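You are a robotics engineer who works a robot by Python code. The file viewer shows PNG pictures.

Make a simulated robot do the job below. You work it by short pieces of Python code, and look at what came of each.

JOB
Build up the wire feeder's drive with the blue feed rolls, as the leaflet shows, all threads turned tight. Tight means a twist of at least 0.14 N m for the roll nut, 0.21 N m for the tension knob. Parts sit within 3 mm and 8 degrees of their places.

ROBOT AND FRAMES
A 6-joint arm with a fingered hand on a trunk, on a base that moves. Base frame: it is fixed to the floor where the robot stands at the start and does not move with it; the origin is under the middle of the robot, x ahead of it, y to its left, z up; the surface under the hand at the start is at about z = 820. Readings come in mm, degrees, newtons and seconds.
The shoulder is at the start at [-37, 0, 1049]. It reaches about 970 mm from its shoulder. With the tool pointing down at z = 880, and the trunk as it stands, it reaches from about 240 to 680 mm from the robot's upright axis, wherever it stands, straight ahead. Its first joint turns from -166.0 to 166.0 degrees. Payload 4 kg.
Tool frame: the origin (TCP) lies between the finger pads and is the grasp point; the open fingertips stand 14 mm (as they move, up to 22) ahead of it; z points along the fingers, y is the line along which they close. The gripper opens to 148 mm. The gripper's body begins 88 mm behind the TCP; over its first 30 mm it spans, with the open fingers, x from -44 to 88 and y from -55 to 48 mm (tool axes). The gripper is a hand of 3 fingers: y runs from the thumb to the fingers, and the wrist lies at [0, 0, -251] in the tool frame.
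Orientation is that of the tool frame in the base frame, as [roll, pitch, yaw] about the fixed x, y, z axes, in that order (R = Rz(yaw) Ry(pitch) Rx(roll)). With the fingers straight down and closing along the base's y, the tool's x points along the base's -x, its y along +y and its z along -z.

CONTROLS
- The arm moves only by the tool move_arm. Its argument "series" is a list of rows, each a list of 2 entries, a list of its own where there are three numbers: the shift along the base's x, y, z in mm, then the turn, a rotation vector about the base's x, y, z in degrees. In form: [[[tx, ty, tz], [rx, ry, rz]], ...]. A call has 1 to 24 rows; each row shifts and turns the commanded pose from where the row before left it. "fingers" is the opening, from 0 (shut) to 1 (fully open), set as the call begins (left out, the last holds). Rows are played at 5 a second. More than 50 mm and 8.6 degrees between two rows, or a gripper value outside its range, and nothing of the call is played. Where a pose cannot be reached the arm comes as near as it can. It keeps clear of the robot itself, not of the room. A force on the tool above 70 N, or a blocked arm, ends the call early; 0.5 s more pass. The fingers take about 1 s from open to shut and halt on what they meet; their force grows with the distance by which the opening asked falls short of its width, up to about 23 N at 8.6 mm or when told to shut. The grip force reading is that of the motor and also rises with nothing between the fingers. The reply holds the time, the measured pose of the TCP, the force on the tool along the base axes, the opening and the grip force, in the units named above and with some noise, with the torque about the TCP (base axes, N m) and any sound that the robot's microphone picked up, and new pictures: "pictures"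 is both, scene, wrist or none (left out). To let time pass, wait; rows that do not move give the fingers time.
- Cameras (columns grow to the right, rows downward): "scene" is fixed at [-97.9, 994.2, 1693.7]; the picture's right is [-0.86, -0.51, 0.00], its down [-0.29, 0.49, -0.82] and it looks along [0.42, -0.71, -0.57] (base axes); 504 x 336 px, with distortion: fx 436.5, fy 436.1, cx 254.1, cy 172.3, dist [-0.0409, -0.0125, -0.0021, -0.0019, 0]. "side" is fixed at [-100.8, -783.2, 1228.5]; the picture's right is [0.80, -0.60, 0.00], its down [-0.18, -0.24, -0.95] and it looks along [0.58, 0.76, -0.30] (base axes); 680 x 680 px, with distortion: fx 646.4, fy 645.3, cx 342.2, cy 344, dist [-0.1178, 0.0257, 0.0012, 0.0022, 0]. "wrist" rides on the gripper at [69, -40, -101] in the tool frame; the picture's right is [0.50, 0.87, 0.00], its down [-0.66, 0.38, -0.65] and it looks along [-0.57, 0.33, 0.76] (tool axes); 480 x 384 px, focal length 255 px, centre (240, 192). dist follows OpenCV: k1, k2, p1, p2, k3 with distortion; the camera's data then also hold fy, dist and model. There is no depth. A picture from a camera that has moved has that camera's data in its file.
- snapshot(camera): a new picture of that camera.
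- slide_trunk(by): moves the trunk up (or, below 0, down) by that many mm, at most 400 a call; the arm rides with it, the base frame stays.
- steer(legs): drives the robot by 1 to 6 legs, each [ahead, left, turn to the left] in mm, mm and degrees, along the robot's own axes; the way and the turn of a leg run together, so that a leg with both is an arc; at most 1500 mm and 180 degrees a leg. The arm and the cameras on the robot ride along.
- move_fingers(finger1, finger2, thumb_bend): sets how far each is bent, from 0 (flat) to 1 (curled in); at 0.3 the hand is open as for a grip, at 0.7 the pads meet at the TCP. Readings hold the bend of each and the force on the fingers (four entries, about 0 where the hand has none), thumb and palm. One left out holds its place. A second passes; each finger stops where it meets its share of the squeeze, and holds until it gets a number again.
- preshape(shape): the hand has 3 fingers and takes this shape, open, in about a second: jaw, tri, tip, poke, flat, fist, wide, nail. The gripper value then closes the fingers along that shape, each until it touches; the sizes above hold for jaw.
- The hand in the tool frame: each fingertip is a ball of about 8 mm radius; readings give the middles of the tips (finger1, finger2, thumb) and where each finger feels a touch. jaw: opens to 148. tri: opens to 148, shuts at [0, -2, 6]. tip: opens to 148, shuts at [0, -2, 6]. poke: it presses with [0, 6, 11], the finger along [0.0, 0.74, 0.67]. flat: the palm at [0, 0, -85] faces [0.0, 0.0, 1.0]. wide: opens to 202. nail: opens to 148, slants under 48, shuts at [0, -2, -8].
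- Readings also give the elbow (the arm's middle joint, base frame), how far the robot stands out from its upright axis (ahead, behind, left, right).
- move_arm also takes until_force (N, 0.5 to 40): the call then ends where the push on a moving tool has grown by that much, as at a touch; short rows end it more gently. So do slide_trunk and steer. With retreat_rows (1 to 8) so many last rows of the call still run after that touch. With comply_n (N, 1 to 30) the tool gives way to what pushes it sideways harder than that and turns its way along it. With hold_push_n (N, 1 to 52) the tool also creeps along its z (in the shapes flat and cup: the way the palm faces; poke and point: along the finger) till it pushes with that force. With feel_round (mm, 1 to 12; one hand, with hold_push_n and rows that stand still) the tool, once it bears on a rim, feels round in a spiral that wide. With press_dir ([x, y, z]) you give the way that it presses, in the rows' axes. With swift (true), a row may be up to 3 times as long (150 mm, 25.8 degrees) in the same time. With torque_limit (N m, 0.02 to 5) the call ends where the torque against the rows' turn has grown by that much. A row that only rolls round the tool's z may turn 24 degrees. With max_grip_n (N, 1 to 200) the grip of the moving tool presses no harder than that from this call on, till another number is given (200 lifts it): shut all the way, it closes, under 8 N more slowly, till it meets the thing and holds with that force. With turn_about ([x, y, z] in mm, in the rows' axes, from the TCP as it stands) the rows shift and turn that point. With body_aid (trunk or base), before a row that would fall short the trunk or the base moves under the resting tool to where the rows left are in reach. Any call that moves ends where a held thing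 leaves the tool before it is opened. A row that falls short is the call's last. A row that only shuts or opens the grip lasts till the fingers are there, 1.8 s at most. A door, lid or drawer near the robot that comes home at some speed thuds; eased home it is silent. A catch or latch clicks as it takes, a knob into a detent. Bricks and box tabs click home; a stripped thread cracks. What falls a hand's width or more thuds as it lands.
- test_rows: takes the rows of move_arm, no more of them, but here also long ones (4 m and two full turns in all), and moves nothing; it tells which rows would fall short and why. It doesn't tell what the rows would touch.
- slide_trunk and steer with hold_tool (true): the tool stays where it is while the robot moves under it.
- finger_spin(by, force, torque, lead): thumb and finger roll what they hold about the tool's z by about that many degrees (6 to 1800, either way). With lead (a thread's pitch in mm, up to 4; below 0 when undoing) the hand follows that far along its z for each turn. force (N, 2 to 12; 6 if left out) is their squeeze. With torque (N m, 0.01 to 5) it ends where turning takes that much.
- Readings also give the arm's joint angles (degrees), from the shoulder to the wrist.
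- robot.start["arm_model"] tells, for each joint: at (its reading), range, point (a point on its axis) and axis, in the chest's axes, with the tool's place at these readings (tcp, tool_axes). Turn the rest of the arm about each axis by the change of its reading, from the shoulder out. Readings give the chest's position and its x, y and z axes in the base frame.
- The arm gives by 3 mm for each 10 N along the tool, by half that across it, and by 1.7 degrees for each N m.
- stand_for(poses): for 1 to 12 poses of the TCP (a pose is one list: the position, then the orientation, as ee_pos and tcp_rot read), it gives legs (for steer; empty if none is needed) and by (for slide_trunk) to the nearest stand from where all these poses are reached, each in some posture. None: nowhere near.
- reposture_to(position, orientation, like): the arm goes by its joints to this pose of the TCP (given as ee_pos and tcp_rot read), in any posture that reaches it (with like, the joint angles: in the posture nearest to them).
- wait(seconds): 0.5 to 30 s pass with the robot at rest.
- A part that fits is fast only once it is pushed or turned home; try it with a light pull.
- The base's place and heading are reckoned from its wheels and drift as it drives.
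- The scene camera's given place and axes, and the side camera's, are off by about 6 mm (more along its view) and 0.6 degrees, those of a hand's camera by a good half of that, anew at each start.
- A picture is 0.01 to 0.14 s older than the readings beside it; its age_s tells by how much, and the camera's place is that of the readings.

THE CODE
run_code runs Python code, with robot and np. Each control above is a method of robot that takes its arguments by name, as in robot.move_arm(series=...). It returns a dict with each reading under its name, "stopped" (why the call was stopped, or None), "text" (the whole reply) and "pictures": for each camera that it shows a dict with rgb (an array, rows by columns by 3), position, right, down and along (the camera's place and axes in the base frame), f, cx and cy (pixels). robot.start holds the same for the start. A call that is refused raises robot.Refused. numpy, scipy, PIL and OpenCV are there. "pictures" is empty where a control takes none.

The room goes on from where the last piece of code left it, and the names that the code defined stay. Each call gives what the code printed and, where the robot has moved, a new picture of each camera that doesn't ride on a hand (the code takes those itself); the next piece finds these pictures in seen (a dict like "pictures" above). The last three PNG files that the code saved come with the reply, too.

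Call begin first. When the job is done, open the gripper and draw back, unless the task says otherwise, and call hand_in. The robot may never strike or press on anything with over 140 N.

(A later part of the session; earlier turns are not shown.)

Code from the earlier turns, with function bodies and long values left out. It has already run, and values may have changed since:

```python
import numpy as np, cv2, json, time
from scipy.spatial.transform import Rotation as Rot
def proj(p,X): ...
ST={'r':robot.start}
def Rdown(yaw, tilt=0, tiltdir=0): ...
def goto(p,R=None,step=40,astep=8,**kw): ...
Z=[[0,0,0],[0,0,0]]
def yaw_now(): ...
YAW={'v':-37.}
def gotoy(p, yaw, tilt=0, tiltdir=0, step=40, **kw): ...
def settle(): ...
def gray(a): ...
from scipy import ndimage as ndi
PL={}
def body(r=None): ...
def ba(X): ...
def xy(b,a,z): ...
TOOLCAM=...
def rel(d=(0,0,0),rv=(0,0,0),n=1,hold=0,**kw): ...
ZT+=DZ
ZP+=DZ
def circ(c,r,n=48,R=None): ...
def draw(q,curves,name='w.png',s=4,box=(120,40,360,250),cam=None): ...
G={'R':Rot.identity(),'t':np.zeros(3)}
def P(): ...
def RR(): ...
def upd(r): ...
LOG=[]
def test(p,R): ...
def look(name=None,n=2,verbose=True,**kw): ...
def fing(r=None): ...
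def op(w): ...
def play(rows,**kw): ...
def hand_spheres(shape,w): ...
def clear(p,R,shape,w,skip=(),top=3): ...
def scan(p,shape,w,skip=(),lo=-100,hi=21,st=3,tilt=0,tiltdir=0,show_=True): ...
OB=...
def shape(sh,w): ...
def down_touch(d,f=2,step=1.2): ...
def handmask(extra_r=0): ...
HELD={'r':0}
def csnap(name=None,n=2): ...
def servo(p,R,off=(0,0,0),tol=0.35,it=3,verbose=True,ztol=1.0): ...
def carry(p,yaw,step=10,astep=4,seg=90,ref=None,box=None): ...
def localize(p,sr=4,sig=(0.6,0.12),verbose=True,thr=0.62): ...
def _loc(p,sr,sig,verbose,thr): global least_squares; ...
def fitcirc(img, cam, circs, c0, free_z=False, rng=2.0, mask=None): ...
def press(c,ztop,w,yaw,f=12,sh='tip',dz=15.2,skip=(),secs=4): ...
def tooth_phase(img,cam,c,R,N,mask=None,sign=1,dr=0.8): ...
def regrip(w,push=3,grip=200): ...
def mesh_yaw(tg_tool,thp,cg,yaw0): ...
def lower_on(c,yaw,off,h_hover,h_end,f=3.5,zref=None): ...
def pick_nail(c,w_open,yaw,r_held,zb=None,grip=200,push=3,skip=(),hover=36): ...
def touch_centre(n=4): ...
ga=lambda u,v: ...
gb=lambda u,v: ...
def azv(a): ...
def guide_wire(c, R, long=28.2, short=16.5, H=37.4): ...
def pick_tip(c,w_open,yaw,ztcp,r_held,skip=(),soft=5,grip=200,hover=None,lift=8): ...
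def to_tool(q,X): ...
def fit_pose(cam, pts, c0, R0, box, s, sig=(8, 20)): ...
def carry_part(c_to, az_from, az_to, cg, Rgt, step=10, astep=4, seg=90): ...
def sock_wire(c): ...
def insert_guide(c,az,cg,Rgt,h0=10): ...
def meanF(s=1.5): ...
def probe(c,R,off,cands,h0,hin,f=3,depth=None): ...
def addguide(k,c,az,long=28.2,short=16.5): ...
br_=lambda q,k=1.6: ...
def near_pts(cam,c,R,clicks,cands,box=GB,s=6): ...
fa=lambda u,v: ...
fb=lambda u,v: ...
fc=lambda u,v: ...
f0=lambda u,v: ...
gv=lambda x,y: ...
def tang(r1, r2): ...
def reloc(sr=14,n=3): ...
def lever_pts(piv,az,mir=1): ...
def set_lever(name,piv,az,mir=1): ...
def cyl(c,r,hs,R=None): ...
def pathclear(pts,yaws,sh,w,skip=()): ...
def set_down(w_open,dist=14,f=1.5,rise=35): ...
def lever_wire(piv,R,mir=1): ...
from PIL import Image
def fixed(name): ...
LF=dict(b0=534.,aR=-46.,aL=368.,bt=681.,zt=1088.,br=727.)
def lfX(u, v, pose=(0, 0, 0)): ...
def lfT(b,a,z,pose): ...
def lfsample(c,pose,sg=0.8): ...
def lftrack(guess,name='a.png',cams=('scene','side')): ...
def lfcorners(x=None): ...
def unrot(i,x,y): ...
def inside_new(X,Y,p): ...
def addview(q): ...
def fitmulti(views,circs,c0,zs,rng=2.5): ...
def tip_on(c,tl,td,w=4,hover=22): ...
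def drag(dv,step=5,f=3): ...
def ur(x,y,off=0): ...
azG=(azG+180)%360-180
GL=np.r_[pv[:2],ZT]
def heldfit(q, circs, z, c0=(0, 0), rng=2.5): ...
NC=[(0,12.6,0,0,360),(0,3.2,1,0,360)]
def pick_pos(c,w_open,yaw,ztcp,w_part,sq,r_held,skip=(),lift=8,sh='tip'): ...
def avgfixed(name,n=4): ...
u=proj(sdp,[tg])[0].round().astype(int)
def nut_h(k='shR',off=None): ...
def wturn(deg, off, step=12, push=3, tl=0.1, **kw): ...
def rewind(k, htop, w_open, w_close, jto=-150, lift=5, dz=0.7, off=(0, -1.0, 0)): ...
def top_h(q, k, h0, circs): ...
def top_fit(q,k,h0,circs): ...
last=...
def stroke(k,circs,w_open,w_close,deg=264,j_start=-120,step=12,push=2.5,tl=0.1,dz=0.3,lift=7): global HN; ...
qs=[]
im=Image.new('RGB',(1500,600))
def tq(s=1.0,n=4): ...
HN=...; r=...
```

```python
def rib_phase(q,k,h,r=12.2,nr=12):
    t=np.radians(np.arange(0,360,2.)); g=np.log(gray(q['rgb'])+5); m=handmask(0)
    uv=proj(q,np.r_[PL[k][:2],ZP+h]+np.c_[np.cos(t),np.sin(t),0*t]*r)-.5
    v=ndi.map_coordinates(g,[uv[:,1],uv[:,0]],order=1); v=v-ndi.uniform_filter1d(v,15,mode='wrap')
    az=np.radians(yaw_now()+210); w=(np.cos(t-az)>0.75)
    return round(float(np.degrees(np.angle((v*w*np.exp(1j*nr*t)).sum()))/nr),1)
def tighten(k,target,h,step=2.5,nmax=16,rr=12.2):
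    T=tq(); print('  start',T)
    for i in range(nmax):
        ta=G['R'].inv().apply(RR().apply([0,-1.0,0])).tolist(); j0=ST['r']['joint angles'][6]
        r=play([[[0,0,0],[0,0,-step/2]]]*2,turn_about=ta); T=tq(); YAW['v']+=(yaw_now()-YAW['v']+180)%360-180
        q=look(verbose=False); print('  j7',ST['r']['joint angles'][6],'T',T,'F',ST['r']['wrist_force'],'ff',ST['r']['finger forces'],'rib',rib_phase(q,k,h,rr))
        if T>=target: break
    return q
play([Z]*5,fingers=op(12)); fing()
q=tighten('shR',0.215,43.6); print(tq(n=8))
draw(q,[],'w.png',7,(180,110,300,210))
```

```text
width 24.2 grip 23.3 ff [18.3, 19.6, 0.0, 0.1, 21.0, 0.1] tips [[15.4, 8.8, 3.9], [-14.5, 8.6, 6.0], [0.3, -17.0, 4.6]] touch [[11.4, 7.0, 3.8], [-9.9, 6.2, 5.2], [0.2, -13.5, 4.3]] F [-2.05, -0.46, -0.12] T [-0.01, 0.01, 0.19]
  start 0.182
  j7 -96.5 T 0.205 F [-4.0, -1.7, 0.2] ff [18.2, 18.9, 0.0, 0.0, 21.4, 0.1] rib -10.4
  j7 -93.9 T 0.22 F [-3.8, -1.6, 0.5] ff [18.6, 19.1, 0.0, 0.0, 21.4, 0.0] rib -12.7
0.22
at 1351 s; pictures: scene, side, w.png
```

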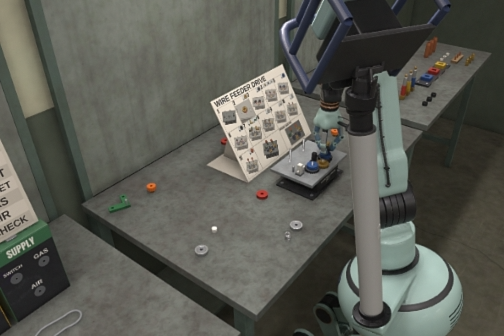

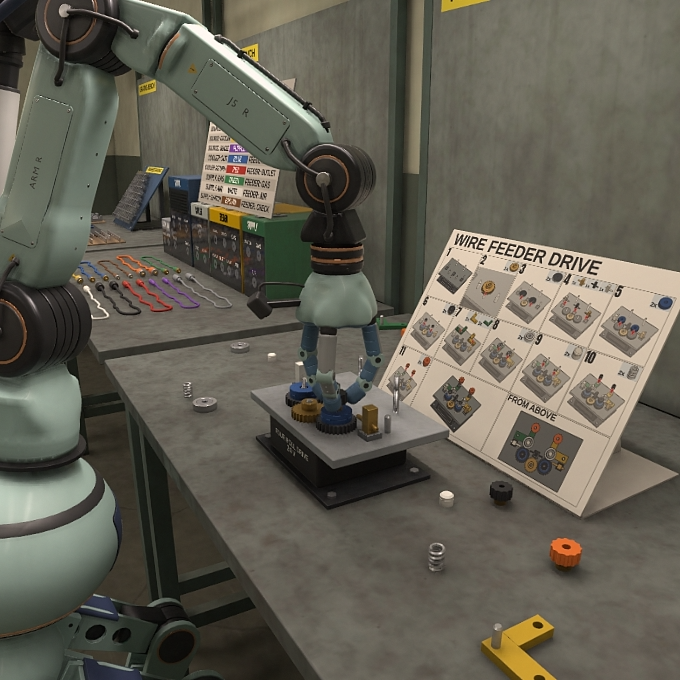

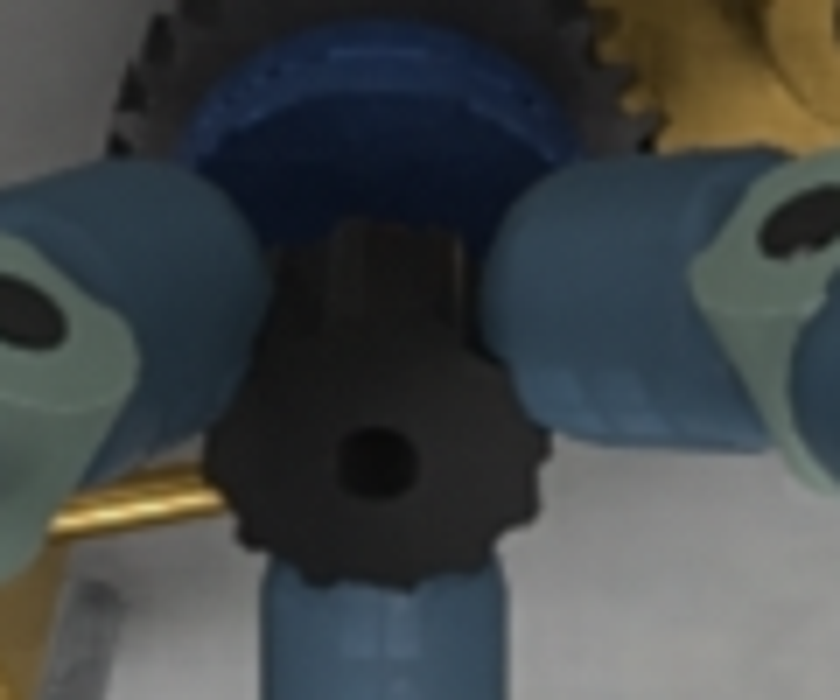

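```python
q=tighten('shR',0.23,43.6,nmax=1)
r=play([Z]*5,fingers=op(42)); fing(); print('free torque',tq()); HELD['r']=0
rel((0,0,35),n=6); q=look(n=3); print(top_fit(q,'shR',43.5,NC))
OB['nutR']=('c',PL['shR'],13,ZP+21,ZP+43.6)
N2=np.array([448.13,-370.74])
Sp=hand_spheres('tip',42)
def lfclear(p,R,w,sh='tip'):
    Sp=hand_spheres(sh,w); X=np.array(p)+R.apply(Sp[:,:3]); p0=lfX(np.array([0.]),np.array([0.]),LF['pose'])[0]; pu=lfX(np.array([1.]),np.array([0.]),LF['pose'])[0]-p0; pv=lfX(np.array([0.]),np.array([1.]),LF['pose'])[0]-p0
    u_=np.clip((X-p0)@pu/(pu@pu),0,1); v_=np.clip((X-p0)@pv/(pv@pv),0,1)
    return round(float((np.linalg.norm(X-(p0+u_[:,None]*pu+v_[:,None]*pv),axis=1)-Sp[:,3]).min()),1)
for yy in (-37,-60,-80,-97): print(yy,clear(np.r_[N2,ZT+22],Rdown(yy),'tip',42,('nut2',)),'leaflet',lfclear(np.r_[N2,ZT+22],Rdown(yy),42))
sdp=avgfixed('side'); draw(sdp,[],'w.png',14,(u[0]-35,u[1]-28,u[0]+35,u[1]+27))
```

```text
start 0.225
  j7 -91.6 T 0.23 F [-3.9, -2.4, -0.2] ff [18.8, 19.6, 0.0, 0.0, 21.7, 0.1] rib 14.0
  width 42.9 grip 0.0 ff [0.0, 0.1, 0.1, 0.0, 0.0, 0.1] tips [[25.4, 14.1, 6.2], [-25.5, 14.1, 5.9], [0.1, -29.3, 6.2]] touch None F [-0.55, -0.32, 0.01] T [0.01, 0.0, -0.01]
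free torque 0.005
  tool [ 332.7  -205.97  968.29] lean [-0.21 -0.62] yaw -53.08 n 104  read [ 332.17 -206.55  967.34]
(43.03, 0.09, 1.46)
-37 [(16.2, 'plate'), (22.1, 'cap1'), (45.1, 'foot')] leaflet 14.7
-60 [(13.8, 'plate'), (35.0, 'cap1'), (42.3, 'foot')] leaflet 18.1
-80 [(28.0, 'plate'), (30.0, 'cap1'), (45.6, 'pivR')] leaflet 25.6
-97 [(20.8, 'cap1'), (42.9, 'plate'), (48.4, 'pivR')] leaflet 32.7
at 1362 s; pictures: scene, side, w.png
```

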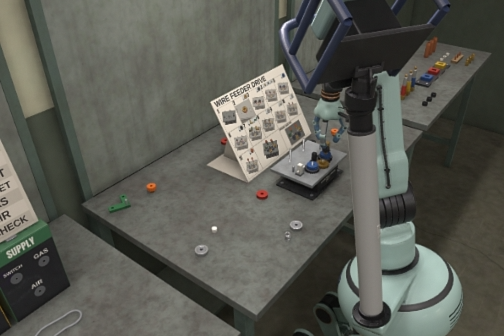

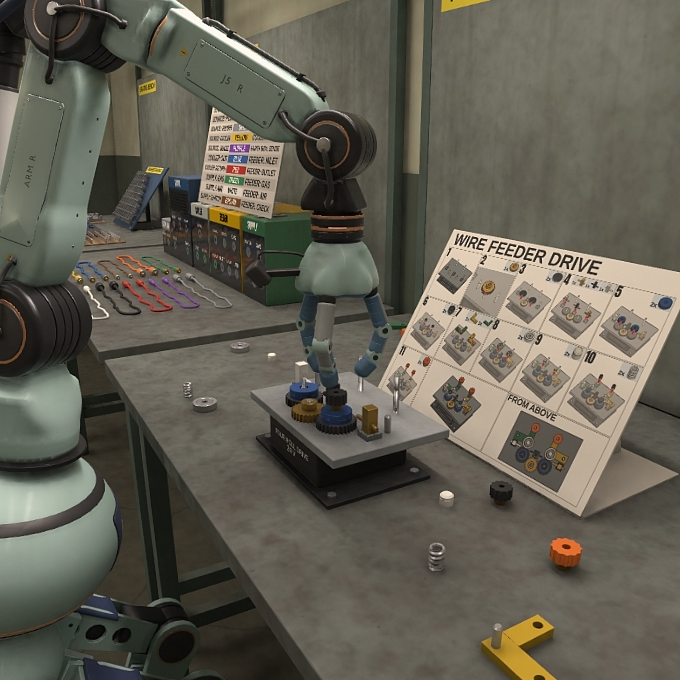

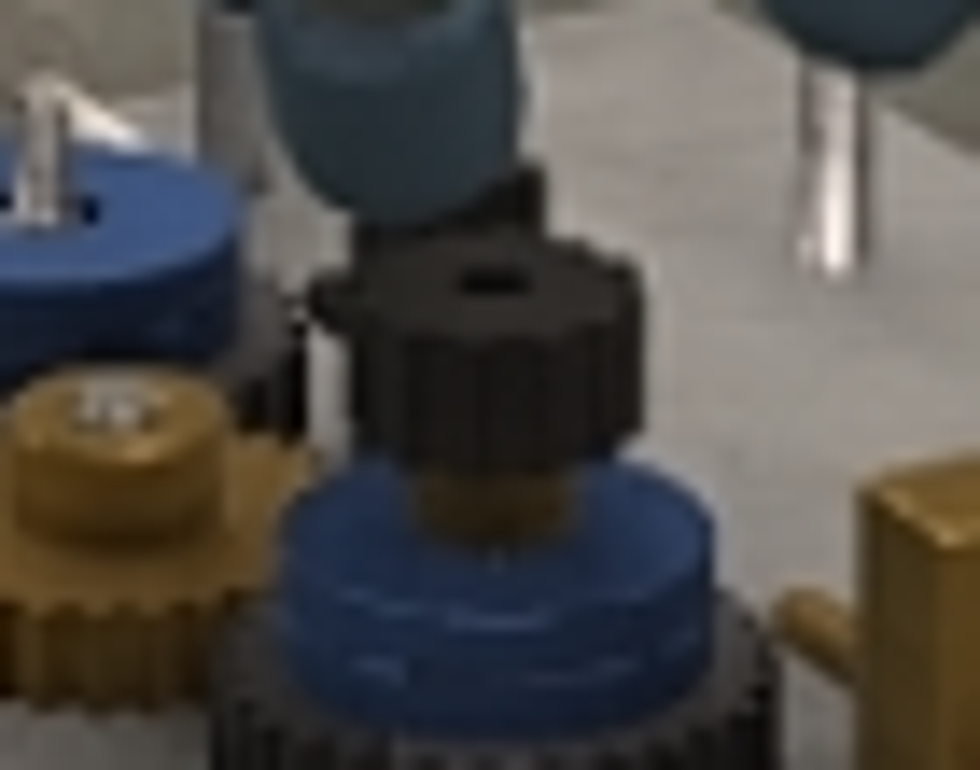

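```python
gotoy(np.r_[P()[:2],ZP+85],YAW['v']); gotoy(np.r_[N2,ZP+70],-85); shape('tip',56); gotoy(np.r_[N2,ZT+62],-85,step=15); settle(); vb=look(n=3)
N2,s=fitcirc(vb['rgb'],vb,NC,np.r_[N2[:2],ZT+21.9],rng=3); print(N2,s)
q0,q1=pick_pos(N2,42,-85,ZT+22,25,11,14,skip=('nut2',)); OB.pop('nut2')
print(touch_centre()); q=look(); ztN=to_tool(q1,np.r_[q1['T'][:2],ZT+21.9])[2]
c,s=heldfit(q,NC,ztN); print(c,s)
draw(q,[circ(c,3.2),circ(c,12.9),circ(c+[0,0,12.2],12.9)],'w.png',7,(180,120,300,220),cam=TOOLCAM)
```

```text
tool [ 448.57 -370.49  882.18] lean [ 0.23 -0.05] yaw -84.97 n 267  read [ 448.09 -369.62  882.24]
[ 448.33 -370.44  842.37] 1.3330064
clear [(27.0, 'cap1'), (32.4, 'plate'), (44.9, 'pivR')]
  servo err [-0.22 -0.05 -0.05] rot [ 0.17  0.13 -0.01] iters 1 n 186 med 0.24
  servo err [-0.45  0.53 -0.11] rot [ 0.14  0.14 -0.07] iters 2 n 131 med 0.32
  width 21.2 grip 19.7 ff [17.8, 18.0, 0.0, 0.1, 18.0, 0.0] tips [[14.8, 8.9, 5.1], [-14.6, 9.1, 4.8], [-0.4, -16.8, 5.4]] touch [[10.8, 7.4, 5.2], [-11.0, 5.6, 5.1], [0.6, -11.9, 5.1]] F [-0.04, -0.11, -0.06] T [0.02, -0.01, 0.03]
  tool [ 448.73 -370.99  842.46] lean [ 0.16 -0.16] yaw -84.94 n 105  read [ 447.79 -369.82  841.94]
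  width 21.3 grip 19.8 ff [18.0, 18.2, 0.1, 0.0, 17.9, 0.1] tips [[14.8, 8.9, 5.1], [-14.6, 9.1, 4.8], [-0.4, -16.8, 5.4]] touch [[11.0, 7.5, 5.2], [-11.3, 6.2, 4.7], [-0.5, -11.8, 4.7]] F [0.14, 0.02, -0.12] T [-0.02, -0.01, 0.01]
(array([0.23, 0.29]), 12.442790976673004, array([5.22, 4.75, 4.67]))
  tool [ 448.99 -370.95  850.34] lean [ 0.17 -0.13] yaw -84.95 n 131  read [ 448.69 -370.22  850.34]
[-0.9  0.4  0.1] 0.69065535
at 1380 s; pictures: scene, side, w.png
```

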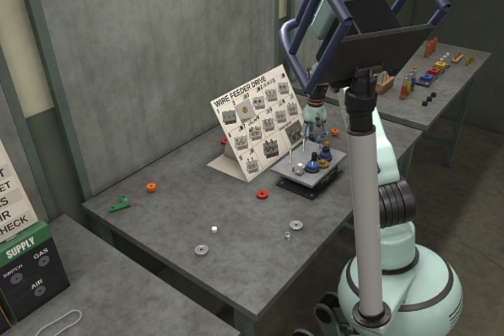

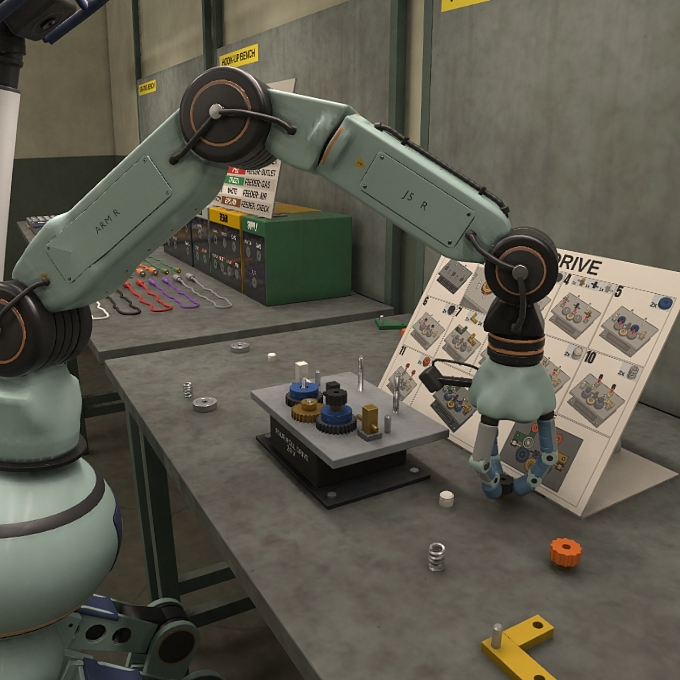

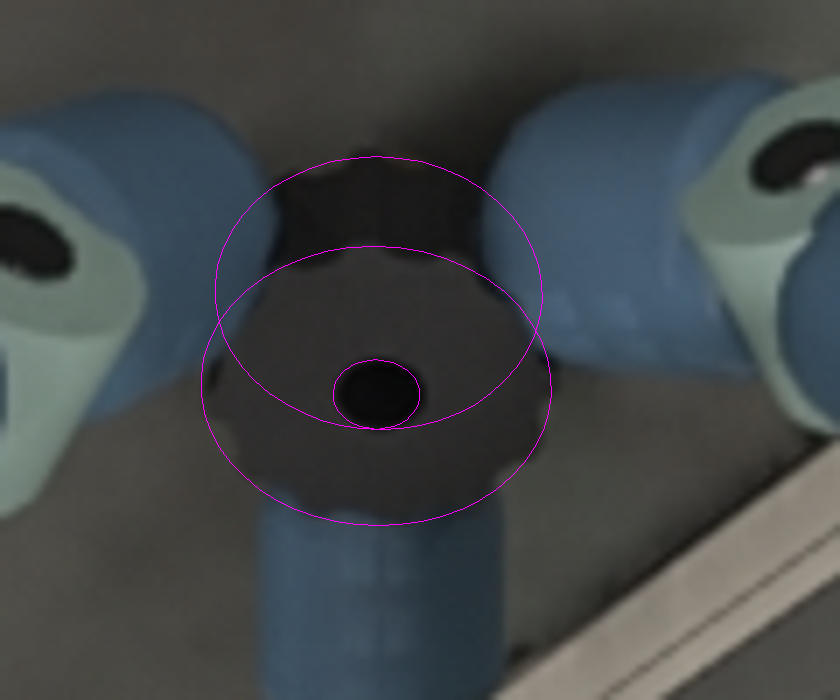

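```python
ref=csnap(n=1); box=(215,155,250,190)
pts=[P(),np.r_[P()[:2],ZP+78],np.r_[PL['shL'][:2],ZP+78]]
print(pathclear(pts,[-85,-85,-25],'tip',26))
carry(pts[1],-85,ref=ref,box=box); carry(pts[2],-25,ref=ref,box=box)
tc=touch_centre(6); fing(); print(tc); q=look(); c,s=heldfit(q,NC,-0.8); print(c,s)
offN=np.r_[(c[:2]+tc[0])/2,21.1]; R=Rdown(-25); tg=np.r_[PL['shL'][:2],ZP+36]
goto(tg-R.apply(offN),R,step=6); q=servo(tg,R,off=offN)
r=down_touch(12,2,step=0.7); F=meanF(1); print(F); fing(); q,e=nut_h('shL'); body()
sdp=avgfixed('side'); u=proj(sdp,[tg])[0].round().astype(int)
im=Image.new('RGB',(1540,700)); im.paste(draw(q,[circ(c,3.2),circ(c,12.9),circ(c+[0,0,12.2],12.9)],None,7,(180,110,300,210),cam=TOOLCAM),(0,0))
im.paste(draw(sdp,[],None,14,(u[0]-25,u[1]-28,u[0]+25,u[1]+22)),(840,0)); im.save('w.png')
```

```text
(19.7, 'postR')
   at [ 448. -370.  910.] w 21.3 ff 18.0 18.3 17.9  held shift px [-0.    0.02] rot -0.2 cc 0.988
   at [ 449. -371.  969.] w 21.3 ff 18.0 18.3 17.9  held shift px [-0.01 -0.  ] rot -0.1 cc 0.981
   at [ 421. -308.  968.] w 21.6 ff 17.8 18.8 18.4  held shift px [-0.46  0.38] rot 0.7 cc 0.924
   at [ 396. -247.  968.] w 21.6 ff 18.2 18.6 18.1  held shift px [-0.37  0.13] rot -1.4 cc 0.851
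   at [ 369. -183.  969.] w 21.4 ff 19.2 17.7 18.6  held shift px [ 0.14 -4.1 ] rot 4.6 cc 0.921
   at [ 343. -121.  968.] w 21.4 ff 19.3 17.6 18.5  held shift px [ 0.09 -4.14] rot 3.8 cc 0.931
  width 21.4 grip 19.9 ff [18.4, 17.4, 0.0, 0.1, 19.0, 0.0] tips [[14.8, 8.9, 5.1], [-15.6, 9.4, 4.8], [-0.4, -16.8, 5.4]] touch [[11.5, 6.2, 5.2], [-10.3, 5.9, 4.3], [-0.4, -12.1, 4.5]] F [-0.02, -0.07, 0.19] T [-0.01, -0.02, 0.03]
(array([0.32, 0.6 ]), 12.506522785261785, array([5.05, 4.9 , 5.  ]))
  tool [ 343.85 -121.55  968.41] lean [-0.14  0.21] yaw -25.47 n 138  read [ 343.37 -120.87  967.94]
[ 2.2 -1.4 -0.8] 0.9383358
  servo err [-0.12 -1.   -0.03] rot [ 0.29  0.1  -0.05] iters 3 n 116 med 0.19
STOPPED stopped in row 4: the force on the tool changed by as much as was asked; the commanded pose now lies on the row's line, as far along as the tool got
[-0.71 -0.28  0.75]
  width 21.4 grip 20.0 ff [19.2, 16.9, 0.1, 0.0, 19.6, 0.0] tips [[14.8, 8.9, 5.1], [-15.6, 9.4, 4.8], [-0.4, -16.8, 5.4]] touch [[10.6, 5.8, 5.6], [-9.5, 5.3, 4.6], [-0.3, -13.1, 5.0]] F [-0.71, -0.28, 0.75] T [-0.03, 0.02, 0.0]
  bottom a,b,h [-0.9  -0.22 34.94] n 114
{'ee_pos': [344.6, -119.8, 946.4], 'joint angles': [31.5, -7.7, 0.0, 124.4, 7.1, 53.5, -107.0], 'trunk travel left (down, up)': [-149.0, 167.0], 'robot x, y, heading': [91.5, 70.3, -6.5], 'stands out': [335.0, 316.0, 353.0, 260.0], 'chest position': [24.4, 84.5, 1005.8], 'chest axes': [[0.9741, -0.1128, -0.1962], [0.1151, 0.9934, 0.0], [0.1949, -0.0226, 0.9806]]} None
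at 1401 s; pictures: scene, side, w.png
```

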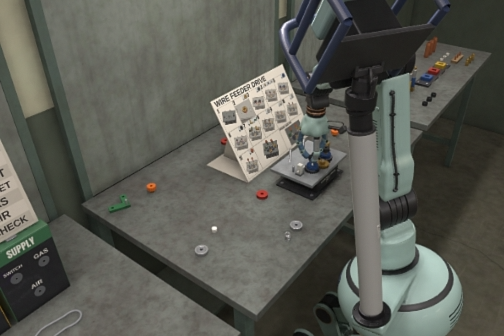

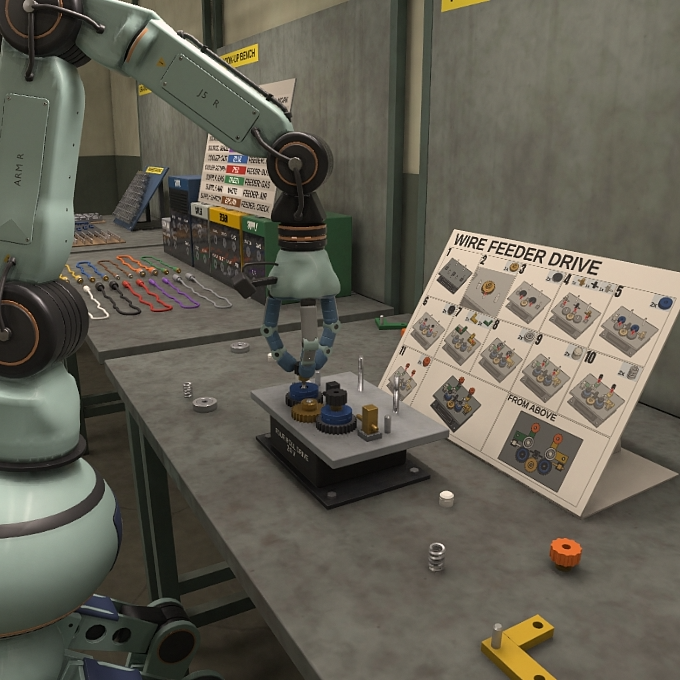

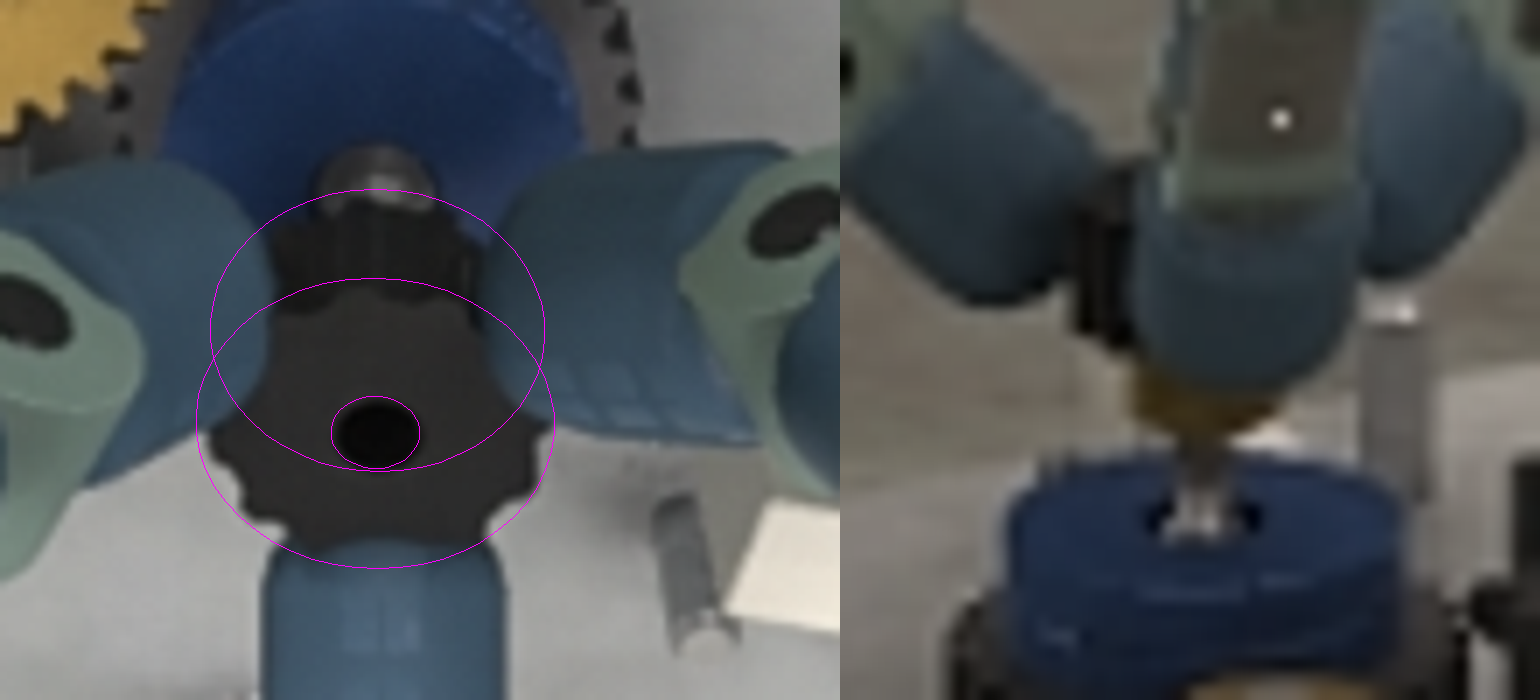

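```python
q=look(n=5)
def ribshape(ro,ri,nr,ph,n=144):
    t=np.linspace(0,2*np.pi,n,endpoint=False); f=np.abs(((t-ph)*nr/(2*np.pi)+0.5)%1-0.5)*2  # 0 at rib, 1 mid flute
    r=ro-(ro-ri)*np.sqrt(np.clip(1-((1-f)/0.82)**2,0,1))
    return np.c_[r*np.cos(t),r*np.sin(t),0*t]
g=np.clip((q['rgb'].astype(float)/255)**0.5*330-40,0,255).astype('u1')
draw(dict(q,rgb=g),[],'w.png',12,(200,125,270,200))
```

```text
tool [ 343.78 -119.96  946.7 ] lean [ 0.1  -0.26] yaw -25.0 n 117  read [ 342.37 -119.97  946.44]
at 1401 s; pictures: w.png
```

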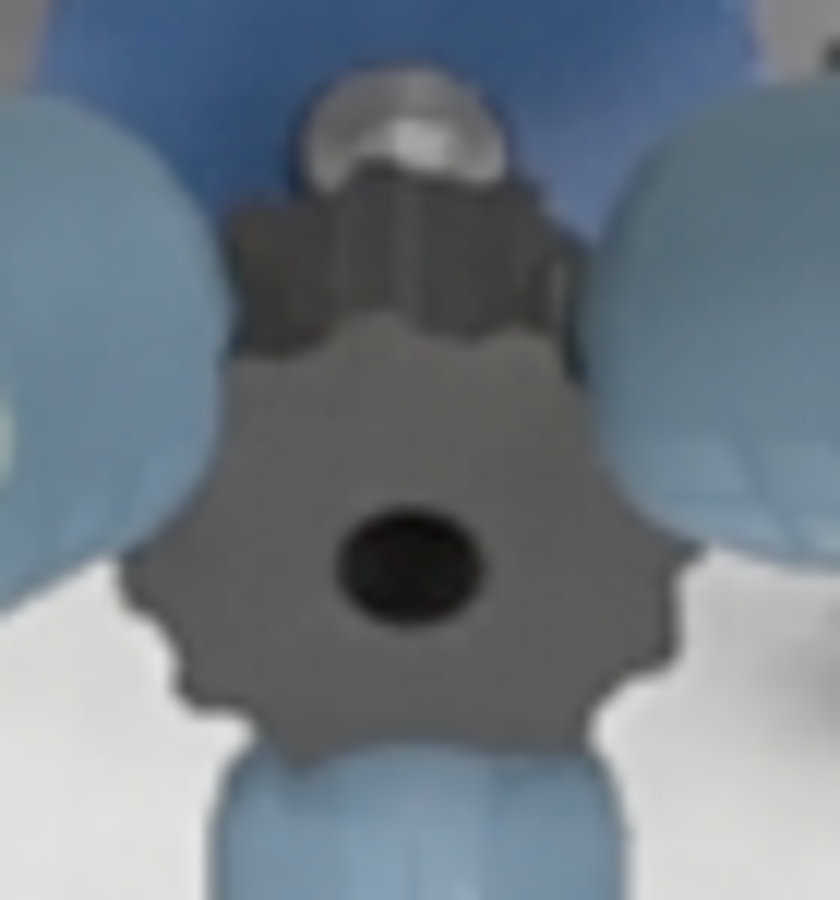

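```python
def ribfit(hole,tops,bots,box,s,ro,hb,c0,ph0):
    # tool frame; angle 0 = toward the camera, + = picture right
    a0=np.arctan2(-40,69)
    pt=lambda a,z:np.array([ro*np.cos(a0+np.radians(a+ph0)),ro*np.sin(a0+np.radians(a+ph0)),z])
    pts=[(np.zeros(3),hole)]*2+[(pt(a,0),uv) for a,uv in tops]+[(pt(a,hb),uv) for a,uv in bots]
    c,R=fit_pose(TOOLCAM,pts,np.array(c0,float),Rot.identity(),box,s,sig=(5,30)); return c,R,pts
bx=(200,125,270,200)
for ro in (12.6,12.9):
  for hb in (12,13):
    c,Rn,pts=ribfit((411,566),[(0,(372,310)),(30,(540,328)),(-90,(120,575)),(-120,(180,700)),(-150,(300,768)),(120,(674,655))],[(0,(375,160)),(30,(528,183))],bx,12,ro,hb,(0.3,0.5,1),-8)
    print(ro,hb,'top',c,'axis',Rn.apply([0,0,1]),'at grip',c+Rn.apply([0,0,5-c[2]]),'bottom',c+Rn.apply([0,0,21.9]))
```

```text
fit [ 0.99 -1.1  -0.13  0.35 -0.38  2.42] max px 0.9494700129177716
12.6 12 top [ 1.29 -0.6   0.87] axis [-0.01 -0.01  1.  ] at grip [ 1.27 -0.62  5.  ] bottom [ 1.15 -0.73 22.77]
fit [ 0.13 -0.64  1.17 -0.42 -1.73  2.62] max px 0.9367164729719661
12.6 13 top [ 0.43 -0.14  2.17] axis [-0.03  0.01  1.  ] at grip [ 0.34 -0.12  5.  ] bottom [-0.24  0.   24.06]
fit [-0.33 -0.38  1.93  0.57  0.02  2.35] max px 0.9563605850401871
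12.9 12 top [-0.03  0.12  2.93] axis [ 0.   -0.01  1.  ] at grip [-0.03  0.1   5.  ] bottom [-0.02 -0.1  24.83]
fit [-1.23  0.09  3.27 -0.18 -1.3   2.56] max px 0.9474537473777787
12.9 13 top [-0.93  0.59  4.27] axis [-0.02  0.    1.  ] at grip [-0.94  0.59  5.  ] bottom [-1.42  0.65 26.16]
at 1401 s; pictures: none, as the robot has not moved
```

```python
offN=np.array([0.1,0.1,23.8]); rel((0,0,2.5),n=2); tg=np.r_[PL['shL'][:2],ZP+34.6]
q=servo(tg,R,off=offN,tol=0.3,it=4)
r=down_touch(11,2.5,step=0.7); F=meanF(1); print(F); fing(); q,e=nut_h('shL')
sdp=avgfixed('side')
im=Image.new('RGB',(1540,700)); im.paste(draw(q,[],None,7,(180,110,300,210),cam=TOOLCAM),(0,0))
im.paste(draw(sdp,[],None,14,(u[0]-25,u[1]-28,u[0]+25,u[1]+22)),(840,0)); im.save('w.png')
```

```text
servo err [ 1.06 -0.14 -0.29] rot [ 0.27  0.11 -0.  ] iters 4 n 117 med 0.21
STOPPED stopped in row 13: the force on the tool changed by as much as was asked; the commanded pose now lies on the row's line, as far along as the tool got
[ 0.84  1.42 -0.74]
  width 22.1 grip 21.1 ff [20.3, 19.2, 0.1, 0.0, 19.6, 0.0] tips [[14.8, 8.9, 5.1], [-14.9, 9.3, 5.4], [-0.4, -16.8, 5.4]] touch [[10.9, 6.6, 4.9], [-10.7, 6.9, 5.5], [0.7, -12.1, 4.5]] F [0.84, 1.42, -0.74] T [0.03, -0.06, -0.04]
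  bottom a,b,h [ 0.01 -0.1  26.62] n 107
at 1408 s; pictures: scene, side, w.png
```

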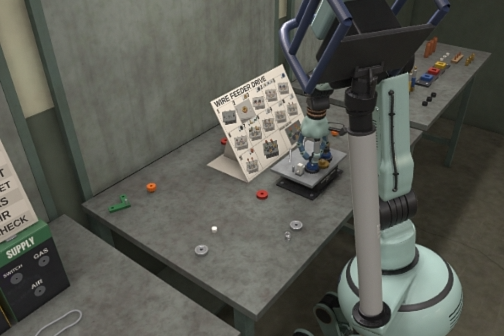

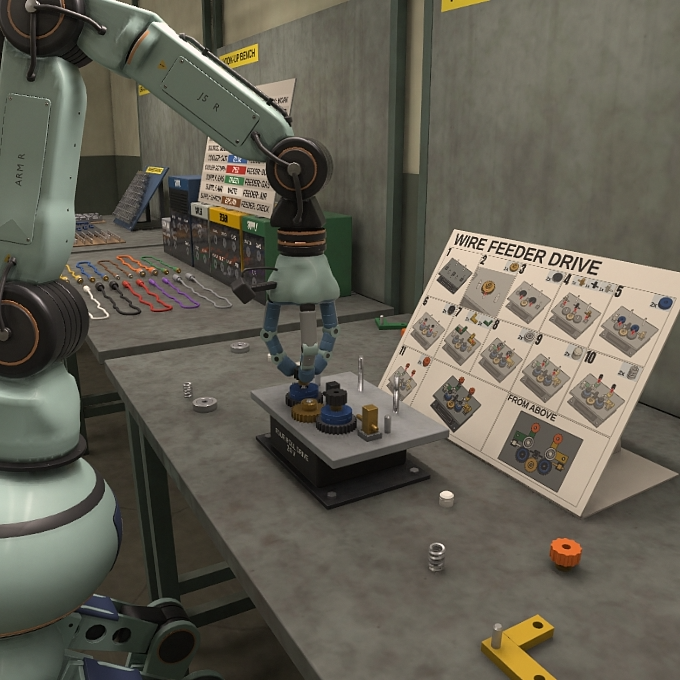

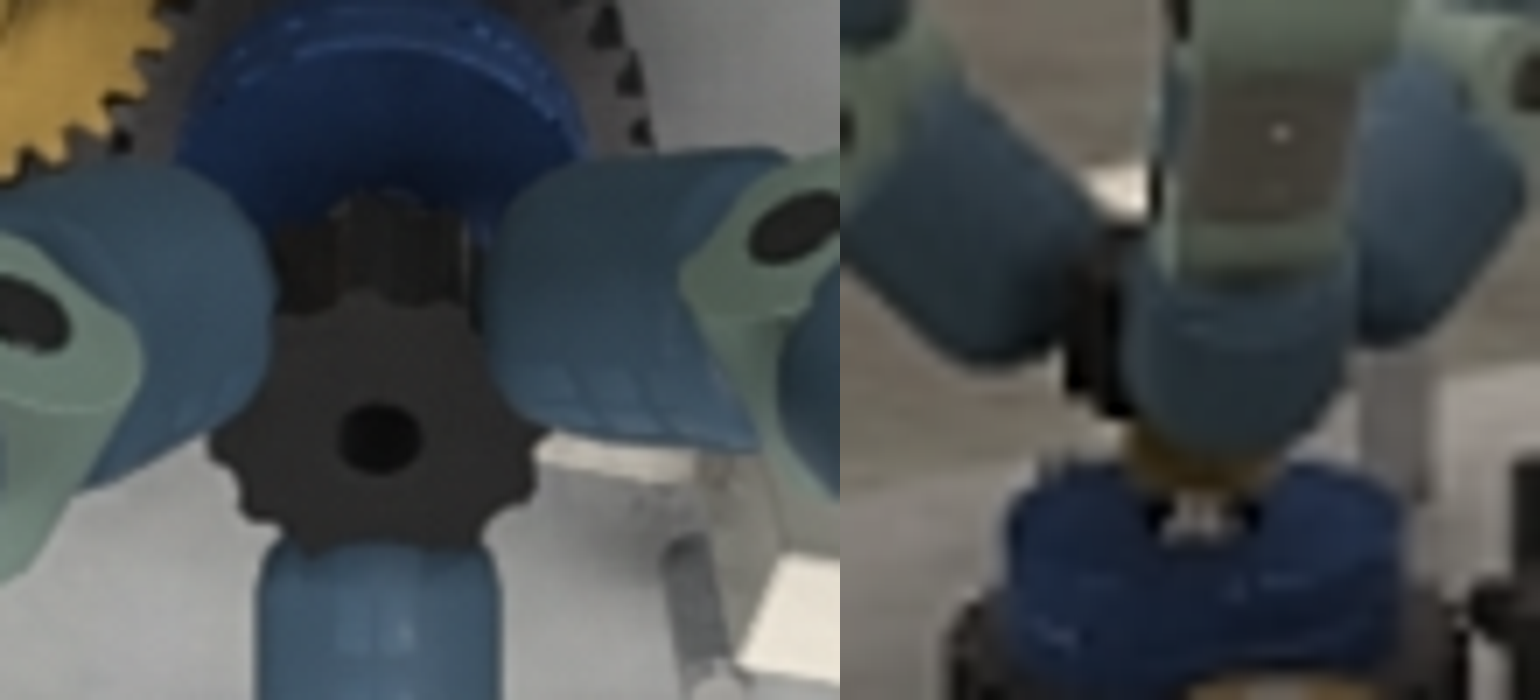

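```python
play([Z]*3,hold_push_n=3); r=wturn(262,offN,step=12,push=3,tl=0.1); q,e=nut_h('shL')
HN=47.0
if not r['stopped']:
  for i in range(7):
    q,r=stroke('shL',NC,44,17,j_start=-107,deg=262,step=(12 if HN>45.2 else 6)); HN-=0.7
    if r['stopped']: break
print('torque held',tq()); fing()
```

```text
turned 261.6 j7 154.1 T [-0.03, 0.02, 0.04] F [-0.4, 0.0, 2.8] ff [21.5, 20.7, 0.0, 0.0, 21.9, 0.1] None
  bottom a,b,h [ 0.11 -0.21 25.54] n 176
top (46.87, 0.0, 1.57) free w 46.0 r [30.5 30.5 30.1] [0.0, 0.0, 0.0, 0.0, 0.0, 0.1]
  turned 262.0 j7 155.3 T [0.0, 0.03, 0.03] F [-0.9, -0.7, 0.1] ff [18.9, 17.8, 0.0, 0.0, 19.9, 0.0] None
top (46.04, 0.11, 1.6) free w 43.5 r [29.6 29.3 30.1] [0.0, 0.1, 0.0, 0.1, 0.1, 0.0]
  turned 263.0 j7 155.7 T [0.02, -0.03, 0.03] F [1.7, 0.5, 2.5] ff [11.1, 11.3, 0.1, 0.0, 14.7, 0.0] None
top (45.91, 0.18, 1.63) free w 43.8 r [29.2 30.3 30. ] [0.0, 0.1, 0.0, 0.0, 0.0, 0.1]
  turned 261.5 j7 154.6 T [-0.03, 0.01, 0.02] F [-0.7, 0.2, 2.9] ff [16.5, 16.3, 0.0, 0.0, 17.2, 0.0] None
top (44.54, 0.12, 1.62) free w 43.2 r [29.9 30.4 30.7] [0.0, 0.0, 0.0, 0.0, 0.1, 0.1]
  turned 261.2 j7 154.6 T [0.02, -0.03, 0.0] F [0.2, 0.0, 1.0] ff [20.4, 19.0, 0.0, 0.0, 21.5, 0.0] None
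top (43.97, 0.1, 1.51) free w 43.9 r [29.8 29.2 30.1] [0.0, 0.0, 0.0, 0.0, 0.0, 0.0]
STOPPED stopped in row 21: the torque grew by the amount asked; the commanded pose is now the measured one
  turned 116.2 j7 10.5 T [0.02, 0.03, 0.1] F [-4.0, -2.8, 0.1] ff [19.0, 20.0, 0.1, 0.0, 22.0, 0.0] stopped in row 21: the torque grew by the amount asked; the commanded pose is now the measured one
torque held 0.17
  width 25.9 grip 22.6 ff [17.5, 20.9, 0.0, 0.0, 22.1, 0.0] tips [[16.0, 7.7, 4.7], [-14.9, 7.6, 3.6], [0.3, -19.1, 6.1]] touch [[11.3, 6.0, 3.7], [-10.9, 5.0, 4.2], [0.8, -13.8, 5.2]] F [-3.01, -1.79, 0.29] T [0.03, 0.05, 0.21]
at 1490 s; pictures: scene, side
```

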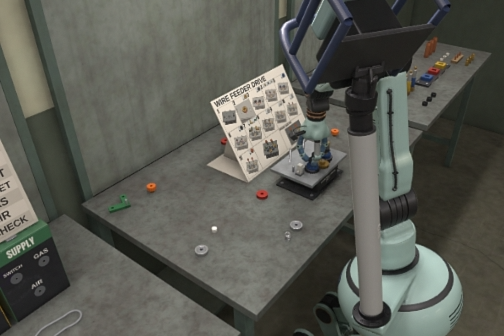

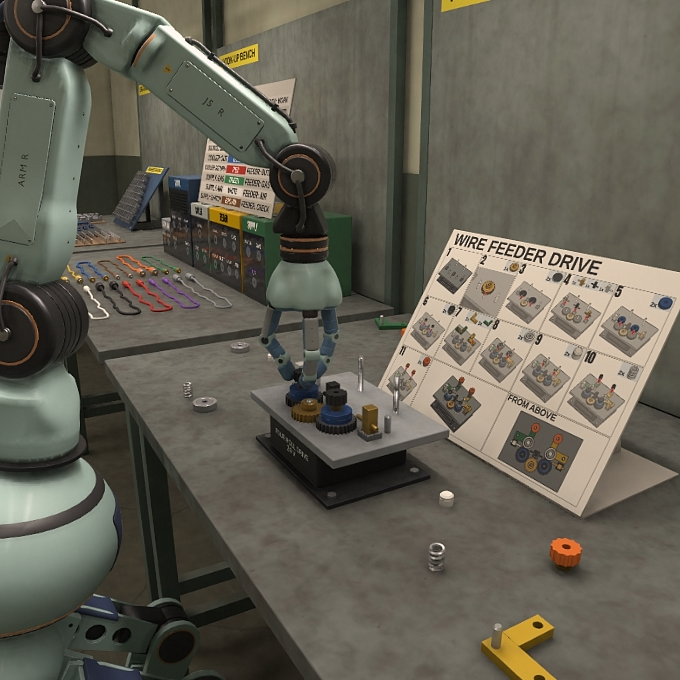

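```python
q=tighten('shL',0.225,43.5,nmax=8); print(tq(n=8),YAW, clear(P(),RR(),'tip',42,('sh','roll')))
r=play([Z]*5,fingers=op(42)); fing(); print('free torque',tq()); HELD['r']=0
rel((0,0,35),n=6); q=look(n=3); print(top_fit(q,'shL',43.5,NC))
OB['nutL']=('c',PL['shL'],13,ZP+21,ZP+43.6)
gotoy(np.r_[P()[:2],ZP+95],-100); gotoy(xy(450,150,ZP+80),-37.1)
sdp=avgfixed('side'); draw(sdp,[],'w.png',9,(270,345,400,455))
```

```text
start 0.18
  j7 12.4 T 0.19 F [0.5, -0.3, 2.6] ff [19.0, 20.5, 0.1, 0.0, 21.8, 0.0] rib -8.4
  j7 14.9 T 0.205 F [-0.4, 0.5, 2.9] ff [19.2, 20.8, 0.1, 0.0, 22.3, 0.1] rib -10.0
  j7 17.4 T 0.203 F [-0.7, -0.3, 2.6] ff [20.6, 21.1, 0.0, 0.0, 22.6, 0.1] rib -11.5
  j7 19.7 T 0.24 F [-1.4, -0.4, 3.3] ff [21.0, 19.0, 0.0, 0.1, 22.5, 0.0] rib -13.9
0.231 {'v': -152.93363289863723} [(9.7, 'pinionhub'), (10.2, 'pin'), (15.1, 'tubeL')]
  width 41.8 grip 0.1 ff [0.0, 0.0, 0.0, 0.0, 0.0, 0.0] tips [[25.0, 14.2, 5.9], [-24.9, 14.5, 6.6], [0.0, -29.0, 5.4]] touch None F [-0.12, -0.39, 1.07] T [0.01, -0.01, -0.02]
free torque -0.005
  tool [ 342.25 -121.91  966.58] lean [-0.04  0.38] yaw -153.39 n 132  read [ 342.47 -121.07  967.04]
(44.63, -0.03, 1.39)
at 1517 s; pictures: scene, side, w.png
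```

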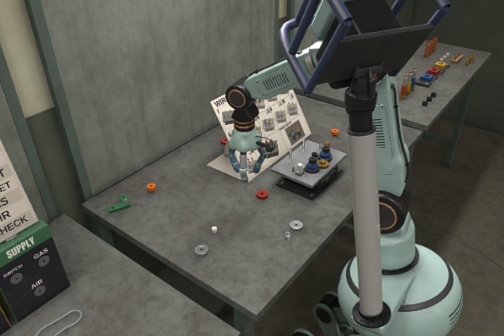

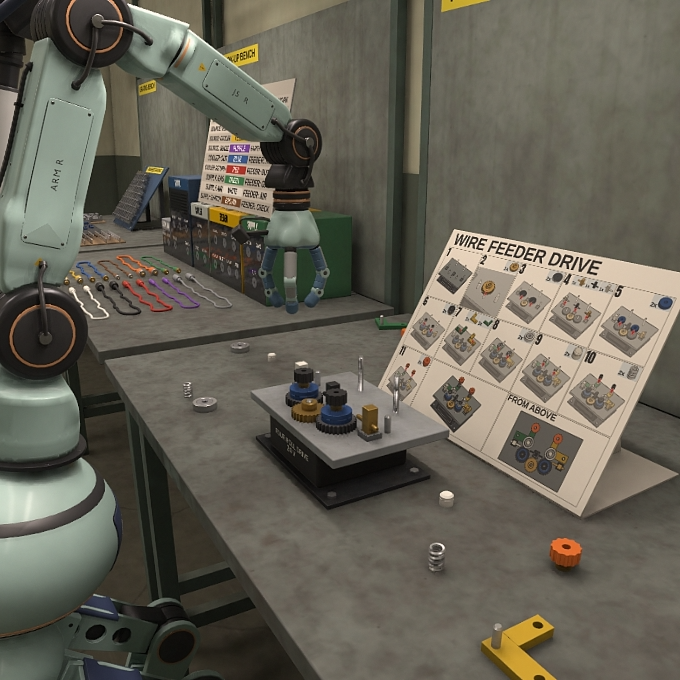

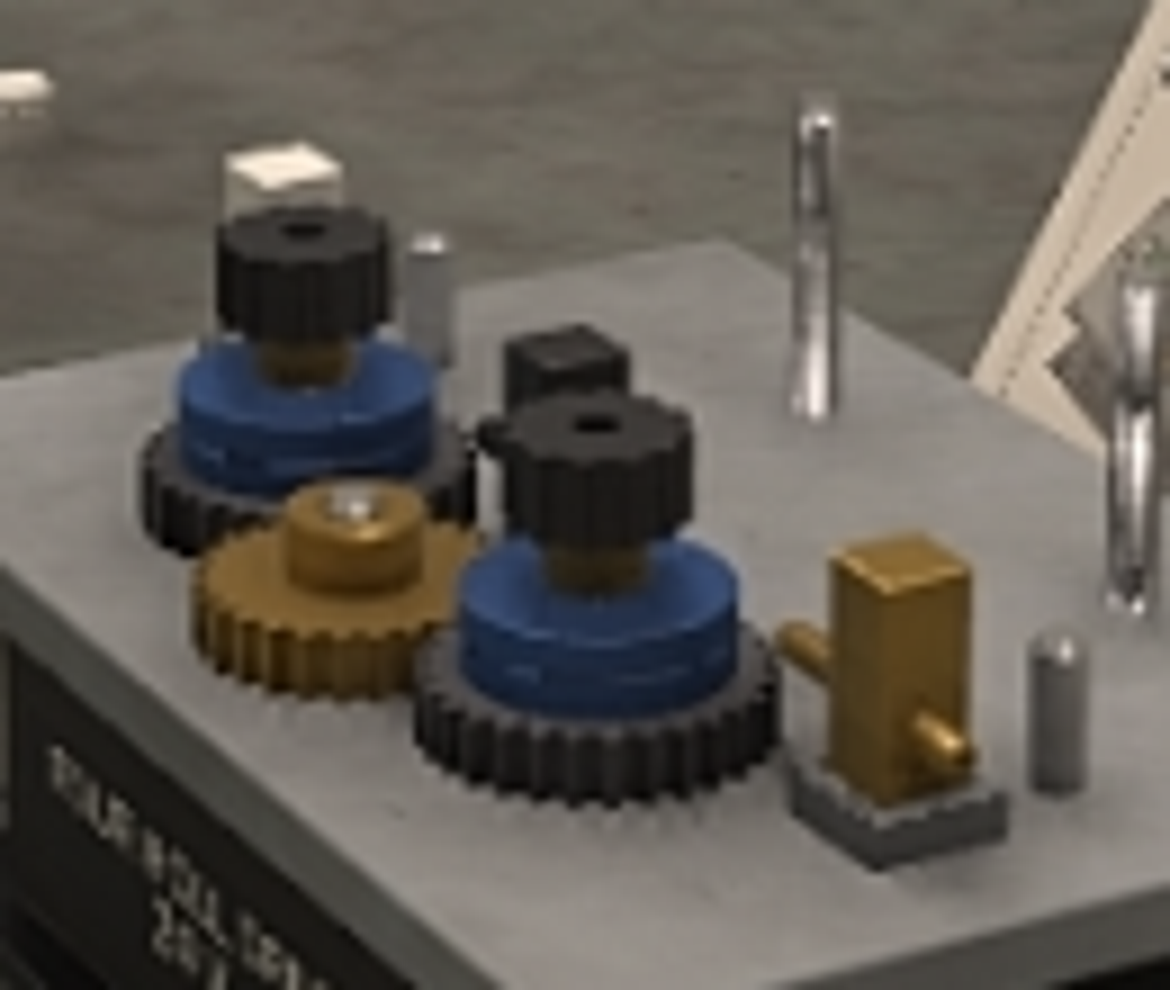

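```python
AX={}
for k,az,mir in (('pivL',82.9,-1),('pivR',-97.1,1)):
    pv=np.r_[PL[k][:2],ZP]; ph=PL['post'+k[-1]]; az=np.degrees(np.arctan2(*(ph-pv)[[1,0]]))-np.degrees(np.arctan2(43*mir,-45)); az=(az+180)%360-180
    AX[k]=(lever_pts(pv,az,mir)(-45.2,-4.8),az); print(k,az,np.linalg.norm((ph-pv)[:2]),np.hypot(45,43))
    for h in (27,31):
        scan(AX[k][0]+[0,0,h],'tip',16,skip=('plate',),lo=-160,hi=-39)
axG=lever_pts(GL,azG,-1)(-45.2,-4.8); td=np.degrees(np.arctan2(*(axG-np.array([55,80,0]))[[1,0]])); print(ba(axG),td)
for tl in (14,16,18,20): print(tl,test(axG+[0,0,31],Rdown(td-90,tl,td))[:30],'|',test(axG+[0,0,58],Rdown(td-90,tl,td))[:30])
```

```text
pivL 82.7208385301713 62.367712478431685 62.241465278381746
best yaw -58 [(-0.8, 'guideL'), (-0.6, 'tubeC')] | all [(-160, -3.5), (-151, -4.0), (-142, -3.7), (-133, -1.6), (-124, -6.7), (-115, -11.6), (-106, -14.2), (-97, -15.0), (-88, -14.2), (-79, -11.0), (-70, -6.1), (-61, -1.0), (-52, -2.4), (-43, -2.9)]
best yaw -58 [(0.7, 'nutL'), (1.1, 'guideL')] | all [(-160, -1.7), (-151, -1.4), (-142, -1.3), (-133, -1.5), (-124, -6.5), (-115, -10.2), (-106, -12.3), (-97, -12.6), (-88, -12.3), (-79, -10.1), (-70, -5.9), (-61, -1.0), (-52, -0.3), (-43, -1.1)]
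pivR -97.25744943568836 62.22535381758108 62.241465278381746
best yaw -136 [(-0.7, 'tubeC'), (-0.4, 'guideR')] | all [(-160, -3.6), (-151, -2.8), (-142, -2.1), (-133, -1.1), (-124, -6.2), (-115, -11.1), (-106, -14.2), (-97, -14.9), (-88, -14.2), (-79, -11.4), (-70, -6.6), (-61, -1.5), (-52, -3.8), (-43, -4.2)]
best yaw -136 [(0.7, 'nutR'), (1.4, 'guideR')] | all [(-160, -1.8), (-151, -1.1), (-142, 0.0), (-133, -1.0), (-124, -6.0), (-115, -10.1), (-106, -12.3), (-97, -12.5), (-88, -12.3), (-79, -10.2), (-70, -6.4), (-61, -1.4), (-52, -1.3), (-43, -1.6)]
[770.61 366.1  820.47] 13.972233949265133
14 every row is in reach
fingerti | would fall short: row 1 (row 1
16 every row is in reach
fingerti | every row is in reach
fingerti
18 every row is in reach
fingerti | every row is in reach
fingerti
20 every row is in reach
fingerti | every row is in reach
fingerti
at 1517 s; pictures: scene, side
```

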